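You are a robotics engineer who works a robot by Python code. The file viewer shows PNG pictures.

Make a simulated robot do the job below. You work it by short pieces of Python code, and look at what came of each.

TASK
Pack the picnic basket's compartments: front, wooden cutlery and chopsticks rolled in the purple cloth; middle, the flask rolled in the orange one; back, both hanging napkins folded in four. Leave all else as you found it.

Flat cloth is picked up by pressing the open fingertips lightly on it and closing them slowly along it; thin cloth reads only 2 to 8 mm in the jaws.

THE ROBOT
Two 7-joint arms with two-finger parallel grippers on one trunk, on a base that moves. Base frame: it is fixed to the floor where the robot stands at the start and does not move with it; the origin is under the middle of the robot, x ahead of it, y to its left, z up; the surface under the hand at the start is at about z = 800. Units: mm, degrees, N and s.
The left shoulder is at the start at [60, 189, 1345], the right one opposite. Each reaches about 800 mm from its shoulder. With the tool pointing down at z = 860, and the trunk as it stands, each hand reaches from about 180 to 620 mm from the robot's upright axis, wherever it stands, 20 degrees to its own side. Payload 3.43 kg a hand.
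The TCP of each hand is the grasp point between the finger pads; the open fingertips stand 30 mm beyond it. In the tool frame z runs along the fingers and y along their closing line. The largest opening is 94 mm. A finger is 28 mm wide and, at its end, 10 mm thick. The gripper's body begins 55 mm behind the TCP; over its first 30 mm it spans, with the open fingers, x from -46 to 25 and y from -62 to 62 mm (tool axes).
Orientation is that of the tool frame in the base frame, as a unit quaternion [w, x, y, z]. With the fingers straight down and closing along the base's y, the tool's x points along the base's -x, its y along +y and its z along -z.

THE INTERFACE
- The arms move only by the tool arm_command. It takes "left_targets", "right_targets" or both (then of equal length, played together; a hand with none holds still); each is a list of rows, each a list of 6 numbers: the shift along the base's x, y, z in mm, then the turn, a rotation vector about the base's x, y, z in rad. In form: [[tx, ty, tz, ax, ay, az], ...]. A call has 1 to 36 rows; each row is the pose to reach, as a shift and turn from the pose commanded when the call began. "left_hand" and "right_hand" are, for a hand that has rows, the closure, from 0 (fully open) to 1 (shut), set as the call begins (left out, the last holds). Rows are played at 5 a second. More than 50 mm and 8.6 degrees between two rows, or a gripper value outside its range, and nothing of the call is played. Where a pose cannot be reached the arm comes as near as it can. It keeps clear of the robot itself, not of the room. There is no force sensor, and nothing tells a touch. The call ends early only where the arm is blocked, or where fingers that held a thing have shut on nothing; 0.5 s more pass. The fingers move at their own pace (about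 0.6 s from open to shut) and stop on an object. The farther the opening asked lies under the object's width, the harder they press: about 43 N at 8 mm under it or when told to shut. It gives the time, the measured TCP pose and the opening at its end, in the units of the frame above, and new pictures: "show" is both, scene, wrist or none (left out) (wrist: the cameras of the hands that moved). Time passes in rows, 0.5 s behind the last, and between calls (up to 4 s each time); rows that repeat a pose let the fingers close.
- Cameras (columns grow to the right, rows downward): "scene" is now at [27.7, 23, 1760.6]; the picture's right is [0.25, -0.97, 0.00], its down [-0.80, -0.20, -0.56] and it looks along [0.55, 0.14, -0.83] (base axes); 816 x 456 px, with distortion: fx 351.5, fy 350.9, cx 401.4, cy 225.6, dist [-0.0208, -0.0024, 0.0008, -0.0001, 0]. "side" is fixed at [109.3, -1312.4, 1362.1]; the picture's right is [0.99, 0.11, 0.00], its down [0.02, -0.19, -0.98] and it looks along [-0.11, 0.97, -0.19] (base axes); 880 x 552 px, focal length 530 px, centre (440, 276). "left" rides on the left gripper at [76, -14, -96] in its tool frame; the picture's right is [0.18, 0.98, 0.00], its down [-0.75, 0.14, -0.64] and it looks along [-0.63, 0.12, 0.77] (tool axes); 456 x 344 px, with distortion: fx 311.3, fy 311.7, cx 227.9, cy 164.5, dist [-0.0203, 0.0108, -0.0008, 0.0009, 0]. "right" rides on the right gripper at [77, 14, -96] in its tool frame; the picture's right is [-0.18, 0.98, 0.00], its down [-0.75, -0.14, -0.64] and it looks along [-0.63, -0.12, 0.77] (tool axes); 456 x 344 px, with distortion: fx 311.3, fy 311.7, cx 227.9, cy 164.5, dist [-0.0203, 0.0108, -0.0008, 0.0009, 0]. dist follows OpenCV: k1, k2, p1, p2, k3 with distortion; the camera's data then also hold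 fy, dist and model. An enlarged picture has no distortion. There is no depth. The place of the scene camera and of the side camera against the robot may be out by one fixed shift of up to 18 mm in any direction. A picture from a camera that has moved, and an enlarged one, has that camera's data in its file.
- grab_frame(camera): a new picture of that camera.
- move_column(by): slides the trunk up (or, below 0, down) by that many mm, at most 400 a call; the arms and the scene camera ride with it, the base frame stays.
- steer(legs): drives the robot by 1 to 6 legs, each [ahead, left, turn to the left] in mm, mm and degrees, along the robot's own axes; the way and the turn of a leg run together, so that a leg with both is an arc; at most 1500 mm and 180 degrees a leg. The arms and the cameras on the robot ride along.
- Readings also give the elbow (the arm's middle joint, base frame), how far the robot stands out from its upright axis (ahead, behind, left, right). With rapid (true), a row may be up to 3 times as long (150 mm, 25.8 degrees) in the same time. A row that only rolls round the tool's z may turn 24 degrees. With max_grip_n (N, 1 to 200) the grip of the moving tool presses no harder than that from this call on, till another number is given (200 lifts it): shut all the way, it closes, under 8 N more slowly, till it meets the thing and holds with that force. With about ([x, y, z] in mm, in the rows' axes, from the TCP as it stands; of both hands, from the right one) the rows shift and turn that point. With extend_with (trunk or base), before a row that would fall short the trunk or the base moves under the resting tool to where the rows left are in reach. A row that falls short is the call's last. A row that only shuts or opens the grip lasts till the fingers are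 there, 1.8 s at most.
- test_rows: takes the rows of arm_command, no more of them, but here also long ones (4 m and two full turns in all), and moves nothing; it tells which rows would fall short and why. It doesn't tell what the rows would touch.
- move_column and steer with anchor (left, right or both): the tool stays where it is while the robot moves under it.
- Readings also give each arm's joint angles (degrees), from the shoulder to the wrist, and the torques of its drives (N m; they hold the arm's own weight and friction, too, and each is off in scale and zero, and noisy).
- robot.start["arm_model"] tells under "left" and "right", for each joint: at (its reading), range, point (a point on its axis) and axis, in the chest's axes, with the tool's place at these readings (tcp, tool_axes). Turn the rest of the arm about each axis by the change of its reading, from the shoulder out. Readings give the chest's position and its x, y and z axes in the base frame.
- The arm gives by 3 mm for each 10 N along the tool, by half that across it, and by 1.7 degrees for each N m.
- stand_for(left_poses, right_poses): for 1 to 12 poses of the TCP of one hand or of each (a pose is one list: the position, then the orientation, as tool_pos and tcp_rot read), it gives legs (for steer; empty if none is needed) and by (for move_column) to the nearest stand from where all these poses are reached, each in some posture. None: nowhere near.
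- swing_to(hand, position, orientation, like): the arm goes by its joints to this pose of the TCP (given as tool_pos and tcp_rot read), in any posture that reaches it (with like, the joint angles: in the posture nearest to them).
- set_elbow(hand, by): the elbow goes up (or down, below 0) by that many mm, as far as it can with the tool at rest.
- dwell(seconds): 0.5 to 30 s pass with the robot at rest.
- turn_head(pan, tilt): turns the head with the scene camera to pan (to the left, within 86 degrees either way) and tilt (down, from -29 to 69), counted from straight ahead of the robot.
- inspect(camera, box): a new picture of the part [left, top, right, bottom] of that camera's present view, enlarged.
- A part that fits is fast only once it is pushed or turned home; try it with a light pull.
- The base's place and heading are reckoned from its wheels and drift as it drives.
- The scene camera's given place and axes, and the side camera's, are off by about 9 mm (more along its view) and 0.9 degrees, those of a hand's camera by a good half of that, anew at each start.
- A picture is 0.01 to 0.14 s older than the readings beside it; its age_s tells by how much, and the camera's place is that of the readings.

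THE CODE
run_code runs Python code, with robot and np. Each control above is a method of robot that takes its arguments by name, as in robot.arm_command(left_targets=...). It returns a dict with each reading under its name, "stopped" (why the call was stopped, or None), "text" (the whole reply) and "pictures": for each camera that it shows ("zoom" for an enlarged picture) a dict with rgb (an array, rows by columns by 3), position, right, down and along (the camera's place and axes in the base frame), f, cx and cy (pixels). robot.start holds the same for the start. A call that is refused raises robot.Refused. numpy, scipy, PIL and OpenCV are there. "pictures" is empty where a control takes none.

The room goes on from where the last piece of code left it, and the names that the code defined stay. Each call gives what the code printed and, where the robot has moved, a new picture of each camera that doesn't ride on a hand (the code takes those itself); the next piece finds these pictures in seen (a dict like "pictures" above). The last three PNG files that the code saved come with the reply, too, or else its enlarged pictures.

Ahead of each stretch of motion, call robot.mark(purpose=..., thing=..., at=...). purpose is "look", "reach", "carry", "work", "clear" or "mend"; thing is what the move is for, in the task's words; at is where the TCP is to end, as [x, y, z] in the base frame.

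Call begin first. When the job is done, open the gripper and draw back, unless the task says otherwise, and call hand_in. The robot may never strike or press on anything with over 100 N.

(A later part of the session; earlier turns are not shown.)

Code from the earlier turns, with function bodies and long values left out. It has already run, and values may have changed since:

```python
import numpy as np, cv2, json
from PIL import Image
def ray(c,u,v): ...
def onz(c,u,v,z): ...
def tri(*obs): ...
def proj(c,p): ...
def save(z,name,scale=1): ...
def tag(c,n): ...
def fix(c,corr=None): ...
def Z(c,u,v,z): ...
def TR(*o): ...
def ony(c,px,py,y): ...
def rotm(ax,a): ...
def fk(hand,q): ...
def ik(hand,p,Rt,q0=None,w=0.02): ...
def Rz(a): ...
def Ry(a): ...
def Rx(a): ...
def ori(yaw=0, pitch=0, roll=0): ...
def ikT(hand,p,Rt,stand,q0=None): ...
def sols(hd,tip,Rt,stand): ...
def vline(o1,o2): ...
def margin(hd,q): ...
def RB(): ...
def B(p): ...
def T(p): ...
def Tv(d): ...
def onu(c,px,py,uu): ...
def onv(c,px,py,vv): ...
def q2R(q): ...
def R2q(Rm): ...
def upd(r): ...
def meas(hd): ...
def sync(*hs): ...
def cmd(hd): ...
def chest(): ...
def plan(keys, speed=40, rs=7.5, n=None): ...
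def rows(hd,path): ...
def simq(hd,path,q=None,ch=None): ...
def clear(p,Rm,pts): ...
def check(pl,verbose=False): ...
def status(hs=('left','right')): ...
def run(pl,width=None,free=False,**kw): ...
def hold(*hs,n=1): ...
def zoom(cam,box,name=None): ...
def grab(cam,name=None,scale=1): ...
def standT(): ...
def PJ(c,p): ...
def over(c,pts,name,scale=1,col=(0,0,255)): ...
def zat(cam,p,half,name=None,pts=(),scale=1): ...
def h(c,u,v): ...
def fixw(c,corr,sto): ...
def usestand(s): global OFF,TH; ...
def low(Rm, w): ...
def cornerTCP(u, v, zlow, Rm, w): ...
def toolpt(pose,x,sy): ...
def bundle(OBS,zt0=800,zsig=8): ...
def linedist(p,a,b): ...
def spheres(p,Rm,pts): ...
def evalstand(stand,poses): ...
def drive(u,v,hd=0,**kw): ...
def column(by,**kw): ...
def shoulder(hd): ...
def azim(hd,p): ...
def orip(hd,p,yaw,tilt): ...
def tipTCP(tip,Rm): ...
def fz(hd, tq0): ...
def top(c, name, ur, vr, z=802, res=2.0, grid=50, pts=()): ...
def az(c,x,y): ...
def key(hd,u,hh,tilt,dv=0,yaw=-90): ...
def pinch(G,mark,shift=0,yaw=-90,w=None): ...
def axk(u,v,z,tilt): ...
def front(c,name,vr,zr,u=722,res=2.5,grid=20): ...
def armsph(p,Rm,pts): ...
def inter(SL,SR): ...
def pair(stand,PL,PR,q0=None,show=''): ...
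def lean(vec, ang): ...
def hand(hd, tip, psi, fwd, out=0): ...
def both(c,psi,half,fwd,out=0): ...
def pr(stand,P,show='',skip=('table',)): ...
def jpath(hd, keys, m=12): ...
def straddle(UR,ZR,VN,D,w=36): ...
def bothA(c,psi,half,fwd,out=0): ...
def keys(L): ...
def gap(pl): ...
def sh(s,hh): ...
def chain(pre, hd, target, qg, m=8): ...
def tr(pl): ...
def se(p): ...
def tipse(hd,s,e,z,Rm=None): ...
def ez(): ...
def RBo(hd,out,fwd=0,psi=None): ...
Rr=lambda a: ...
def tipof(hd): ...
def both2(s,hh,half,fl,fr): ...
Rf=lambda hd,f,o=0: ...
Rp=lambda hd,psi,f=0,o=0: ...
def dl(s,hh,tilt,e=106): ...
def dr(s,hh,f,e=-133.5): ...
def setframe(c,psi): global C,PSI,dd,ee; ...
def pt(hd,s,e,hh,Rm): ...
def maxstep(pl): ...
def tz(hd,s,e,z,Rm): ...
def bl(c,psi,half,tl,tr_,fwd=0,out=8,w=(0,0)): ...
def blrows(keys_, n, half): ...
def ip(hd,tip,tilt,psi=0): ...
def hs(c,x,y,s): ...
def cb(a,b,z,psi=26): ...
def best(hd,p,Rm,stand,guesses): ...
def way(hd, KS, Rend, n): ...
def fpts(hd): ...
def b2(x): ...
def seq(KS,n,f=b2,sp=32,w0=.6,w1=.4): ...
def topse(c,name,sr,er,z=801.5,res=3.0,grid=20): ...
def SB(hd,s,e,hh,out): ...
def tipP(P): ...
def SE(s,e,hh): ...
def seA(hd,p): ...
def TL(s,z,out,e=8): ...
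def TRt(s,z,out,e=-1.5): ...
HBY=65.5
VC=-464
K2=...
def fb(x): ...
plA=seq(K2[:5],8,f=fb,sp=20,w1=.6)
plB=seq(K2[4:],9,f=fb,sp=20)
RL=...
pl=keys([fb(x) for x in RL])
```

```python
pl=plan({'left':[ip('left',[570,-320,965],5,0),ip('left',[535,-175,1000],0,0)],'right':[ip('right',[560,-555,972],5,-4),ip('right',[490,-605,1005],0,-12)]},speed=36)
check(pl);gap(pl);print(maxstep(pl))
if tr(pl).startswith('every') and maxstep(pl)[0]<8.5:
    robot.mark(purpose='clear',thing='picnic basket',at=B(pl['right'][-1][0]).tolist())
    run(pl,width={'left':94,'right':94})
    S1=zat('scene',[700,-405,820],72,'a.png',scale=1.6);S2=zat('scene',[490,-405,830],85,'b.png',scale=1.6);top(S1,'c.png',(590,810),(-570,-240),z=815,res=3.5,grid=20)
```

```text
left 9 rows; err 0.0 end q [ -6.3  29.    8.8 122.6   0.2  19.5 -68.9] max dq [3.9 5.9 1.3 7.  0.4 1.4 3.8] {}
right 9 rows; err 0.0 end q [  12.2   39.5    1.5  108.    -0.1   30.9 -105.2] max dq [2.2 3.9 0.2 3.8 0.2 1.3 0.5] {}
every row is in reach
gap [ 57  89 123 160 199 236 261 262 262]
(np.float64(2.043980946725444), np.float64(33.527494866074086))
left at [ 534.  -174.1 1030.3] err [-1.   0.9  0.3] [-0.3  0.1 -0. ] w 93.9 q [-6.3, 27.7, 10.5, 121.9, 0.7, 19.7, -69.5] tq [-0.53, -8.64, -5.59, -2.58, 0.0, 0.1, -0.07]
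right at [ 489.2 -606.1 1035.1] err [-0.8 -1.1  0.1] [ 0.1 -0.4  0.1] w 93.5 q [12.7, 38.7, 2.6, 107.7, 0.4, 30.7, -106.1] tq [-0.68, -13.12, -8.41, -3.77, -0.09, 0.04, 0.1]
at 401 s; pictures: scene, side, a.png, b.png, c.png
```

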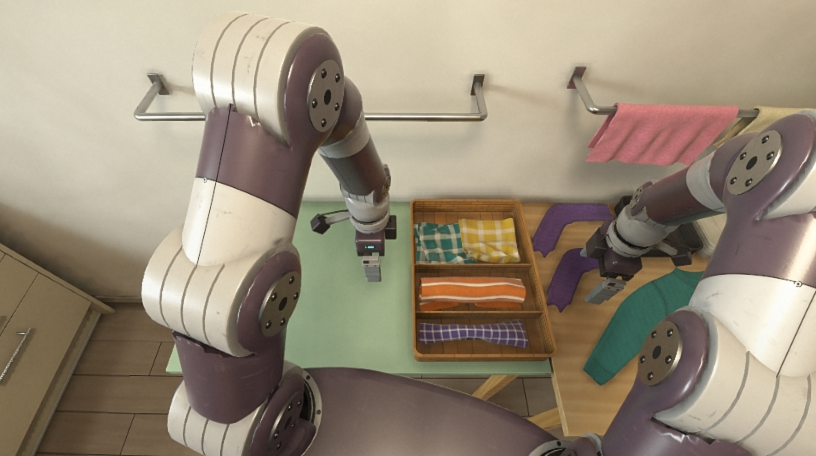

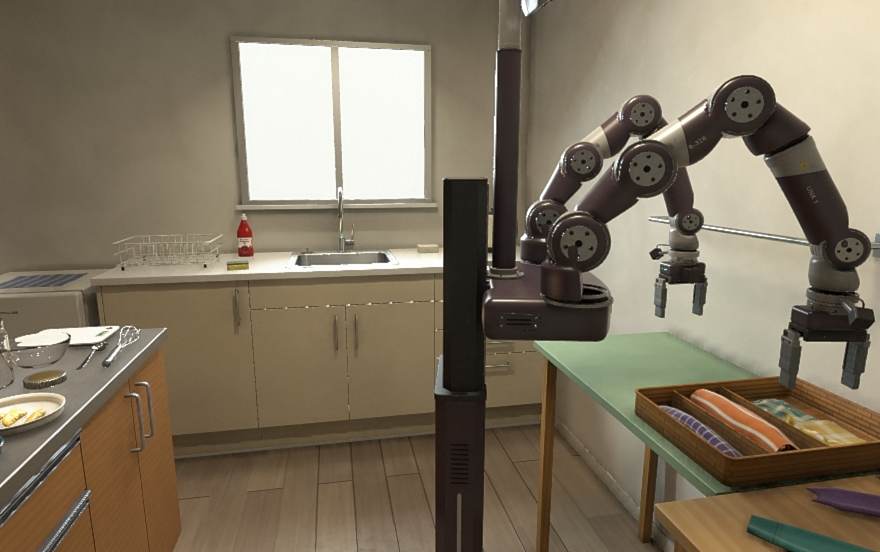

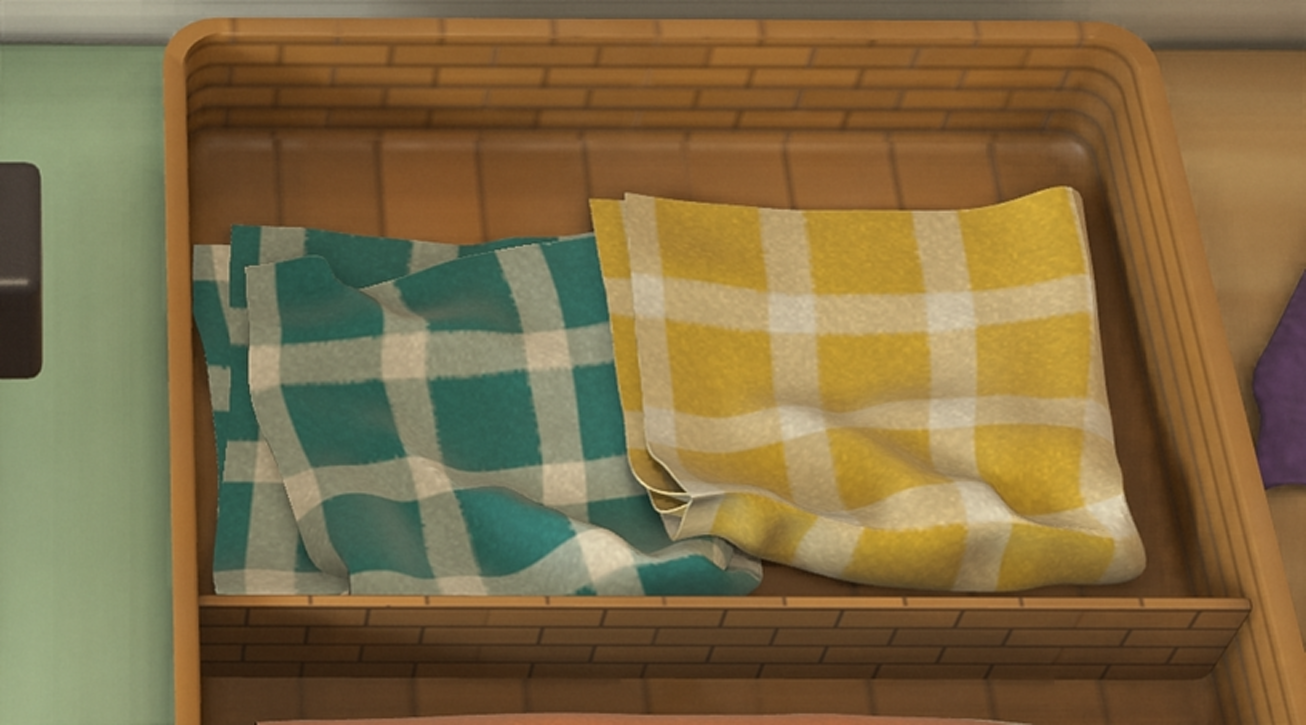

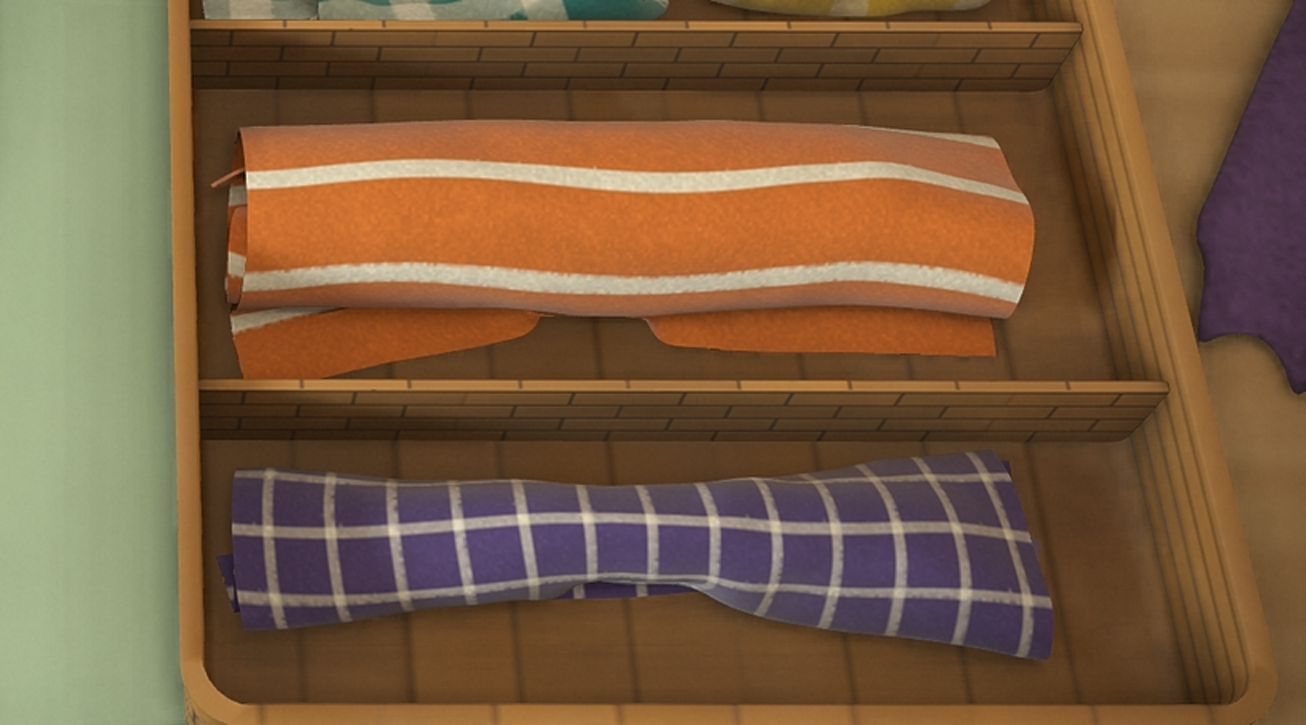

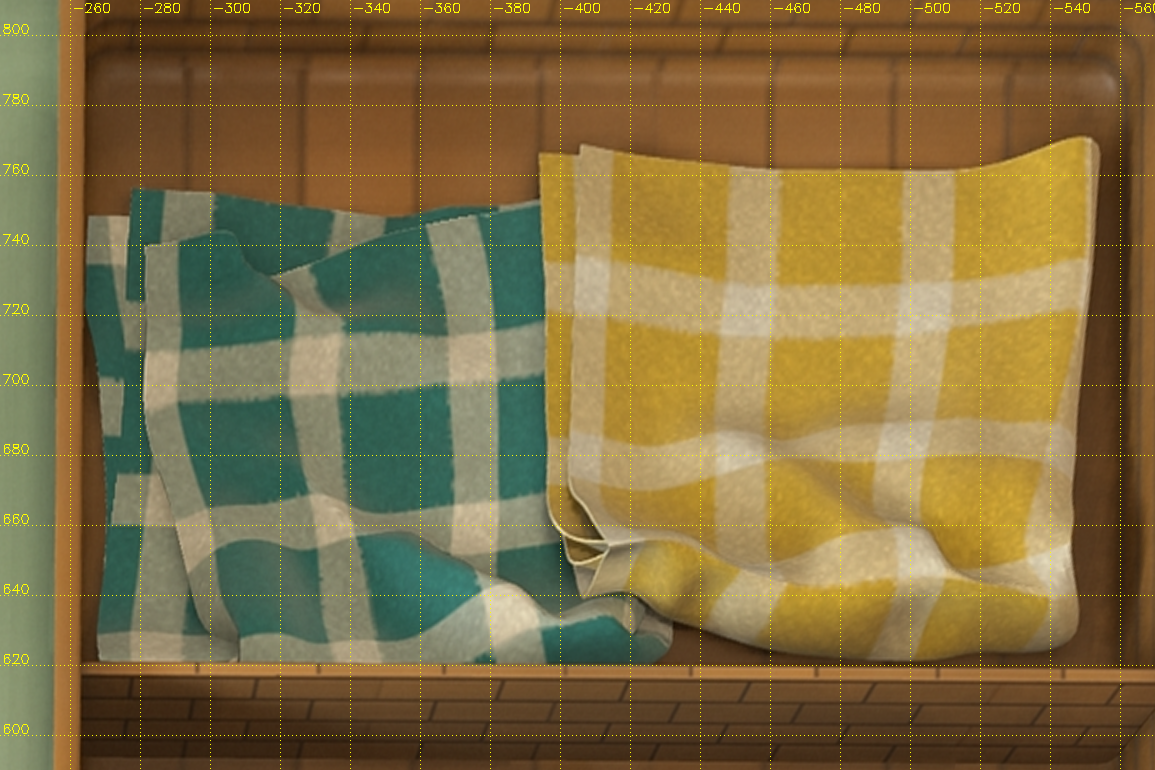

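```python
s0=robot.start['pictures']['side']['rgb'];s1=grab('side')['rgb']
Image.fromarray(np.vstack([s0,s1])).save('a.png')
c0_=dict(robot.start['pictures']['scene']);c0_['cam']='scene';c1_=grab('scene')
Image.fromarray(np.vstack([top(c0_,None,(300,860),(-950,330),z=802,res=1,grid=100),top(c1_,None,(300,860),(-950,330),z=802,res=1,grid=100)])).save('b.png')
S3=zat('side',[620,-400,840],110,'c.png',scale=1.4)
```

```text
at 401 s; pictures: a.png, b.png, c.png
```

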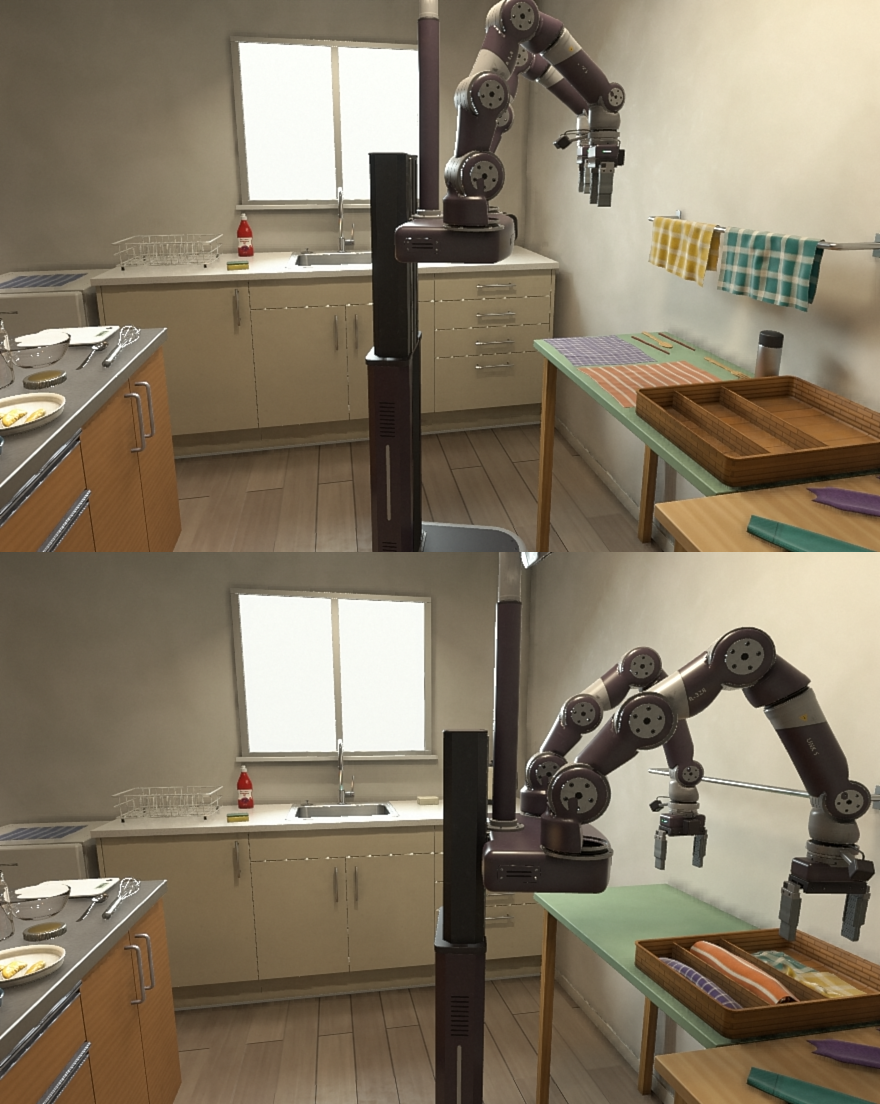

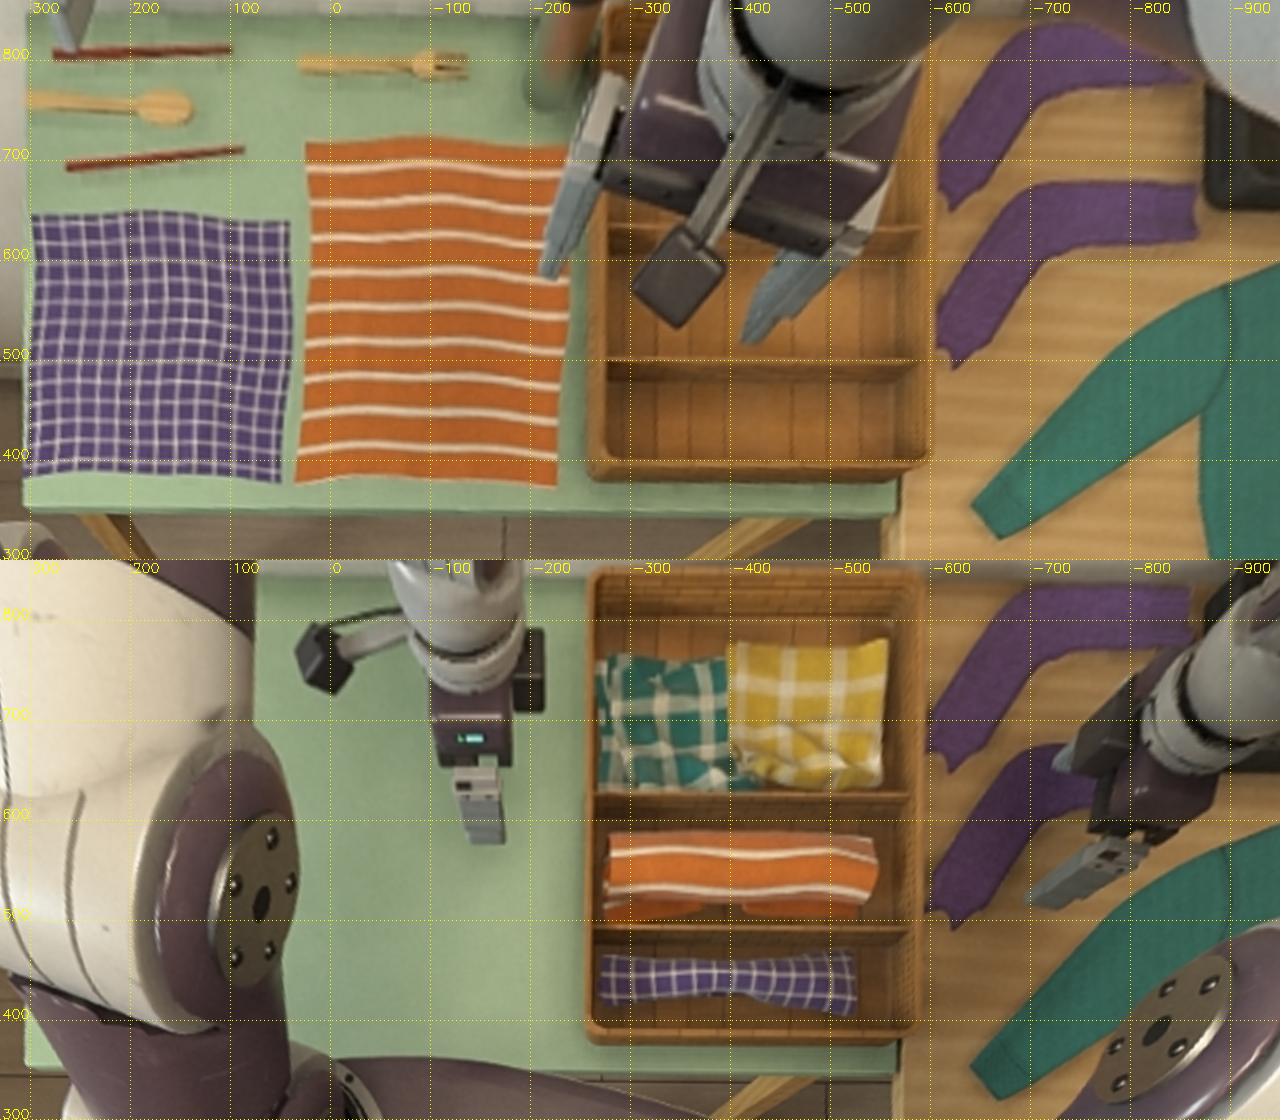

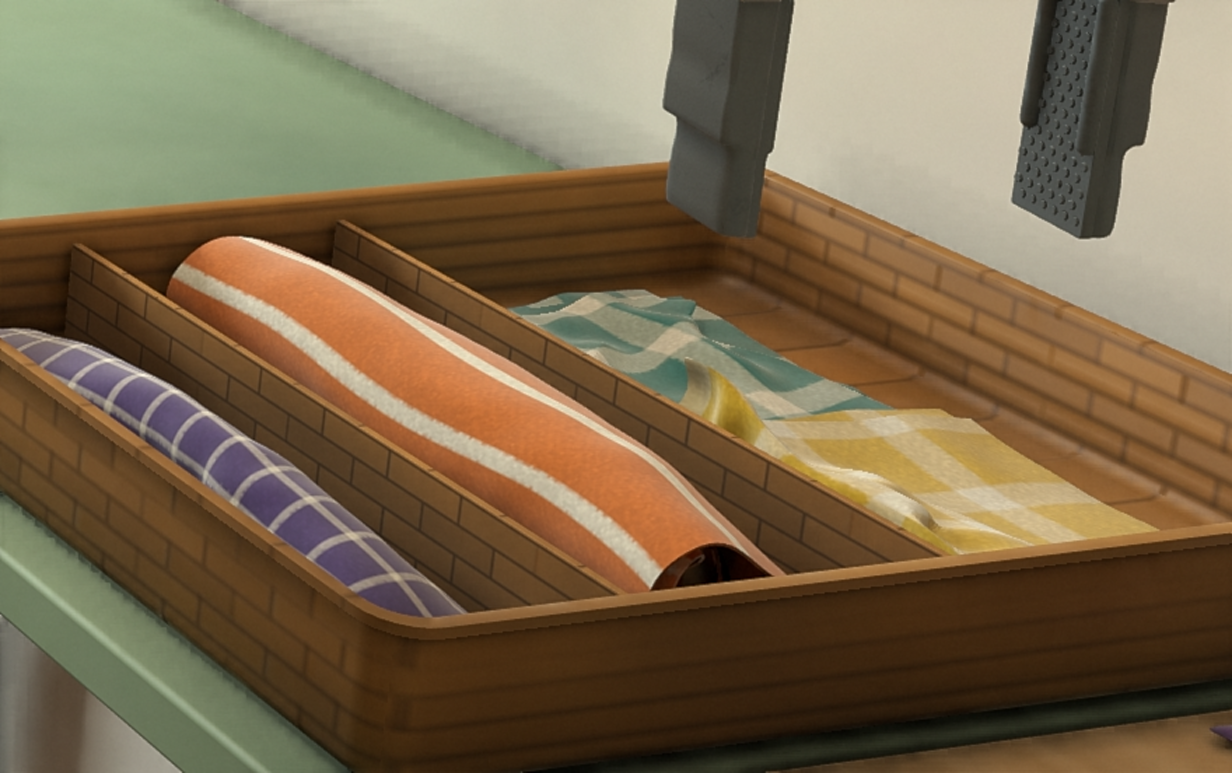

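Request:
hand_in()

```text
Handed in.
```

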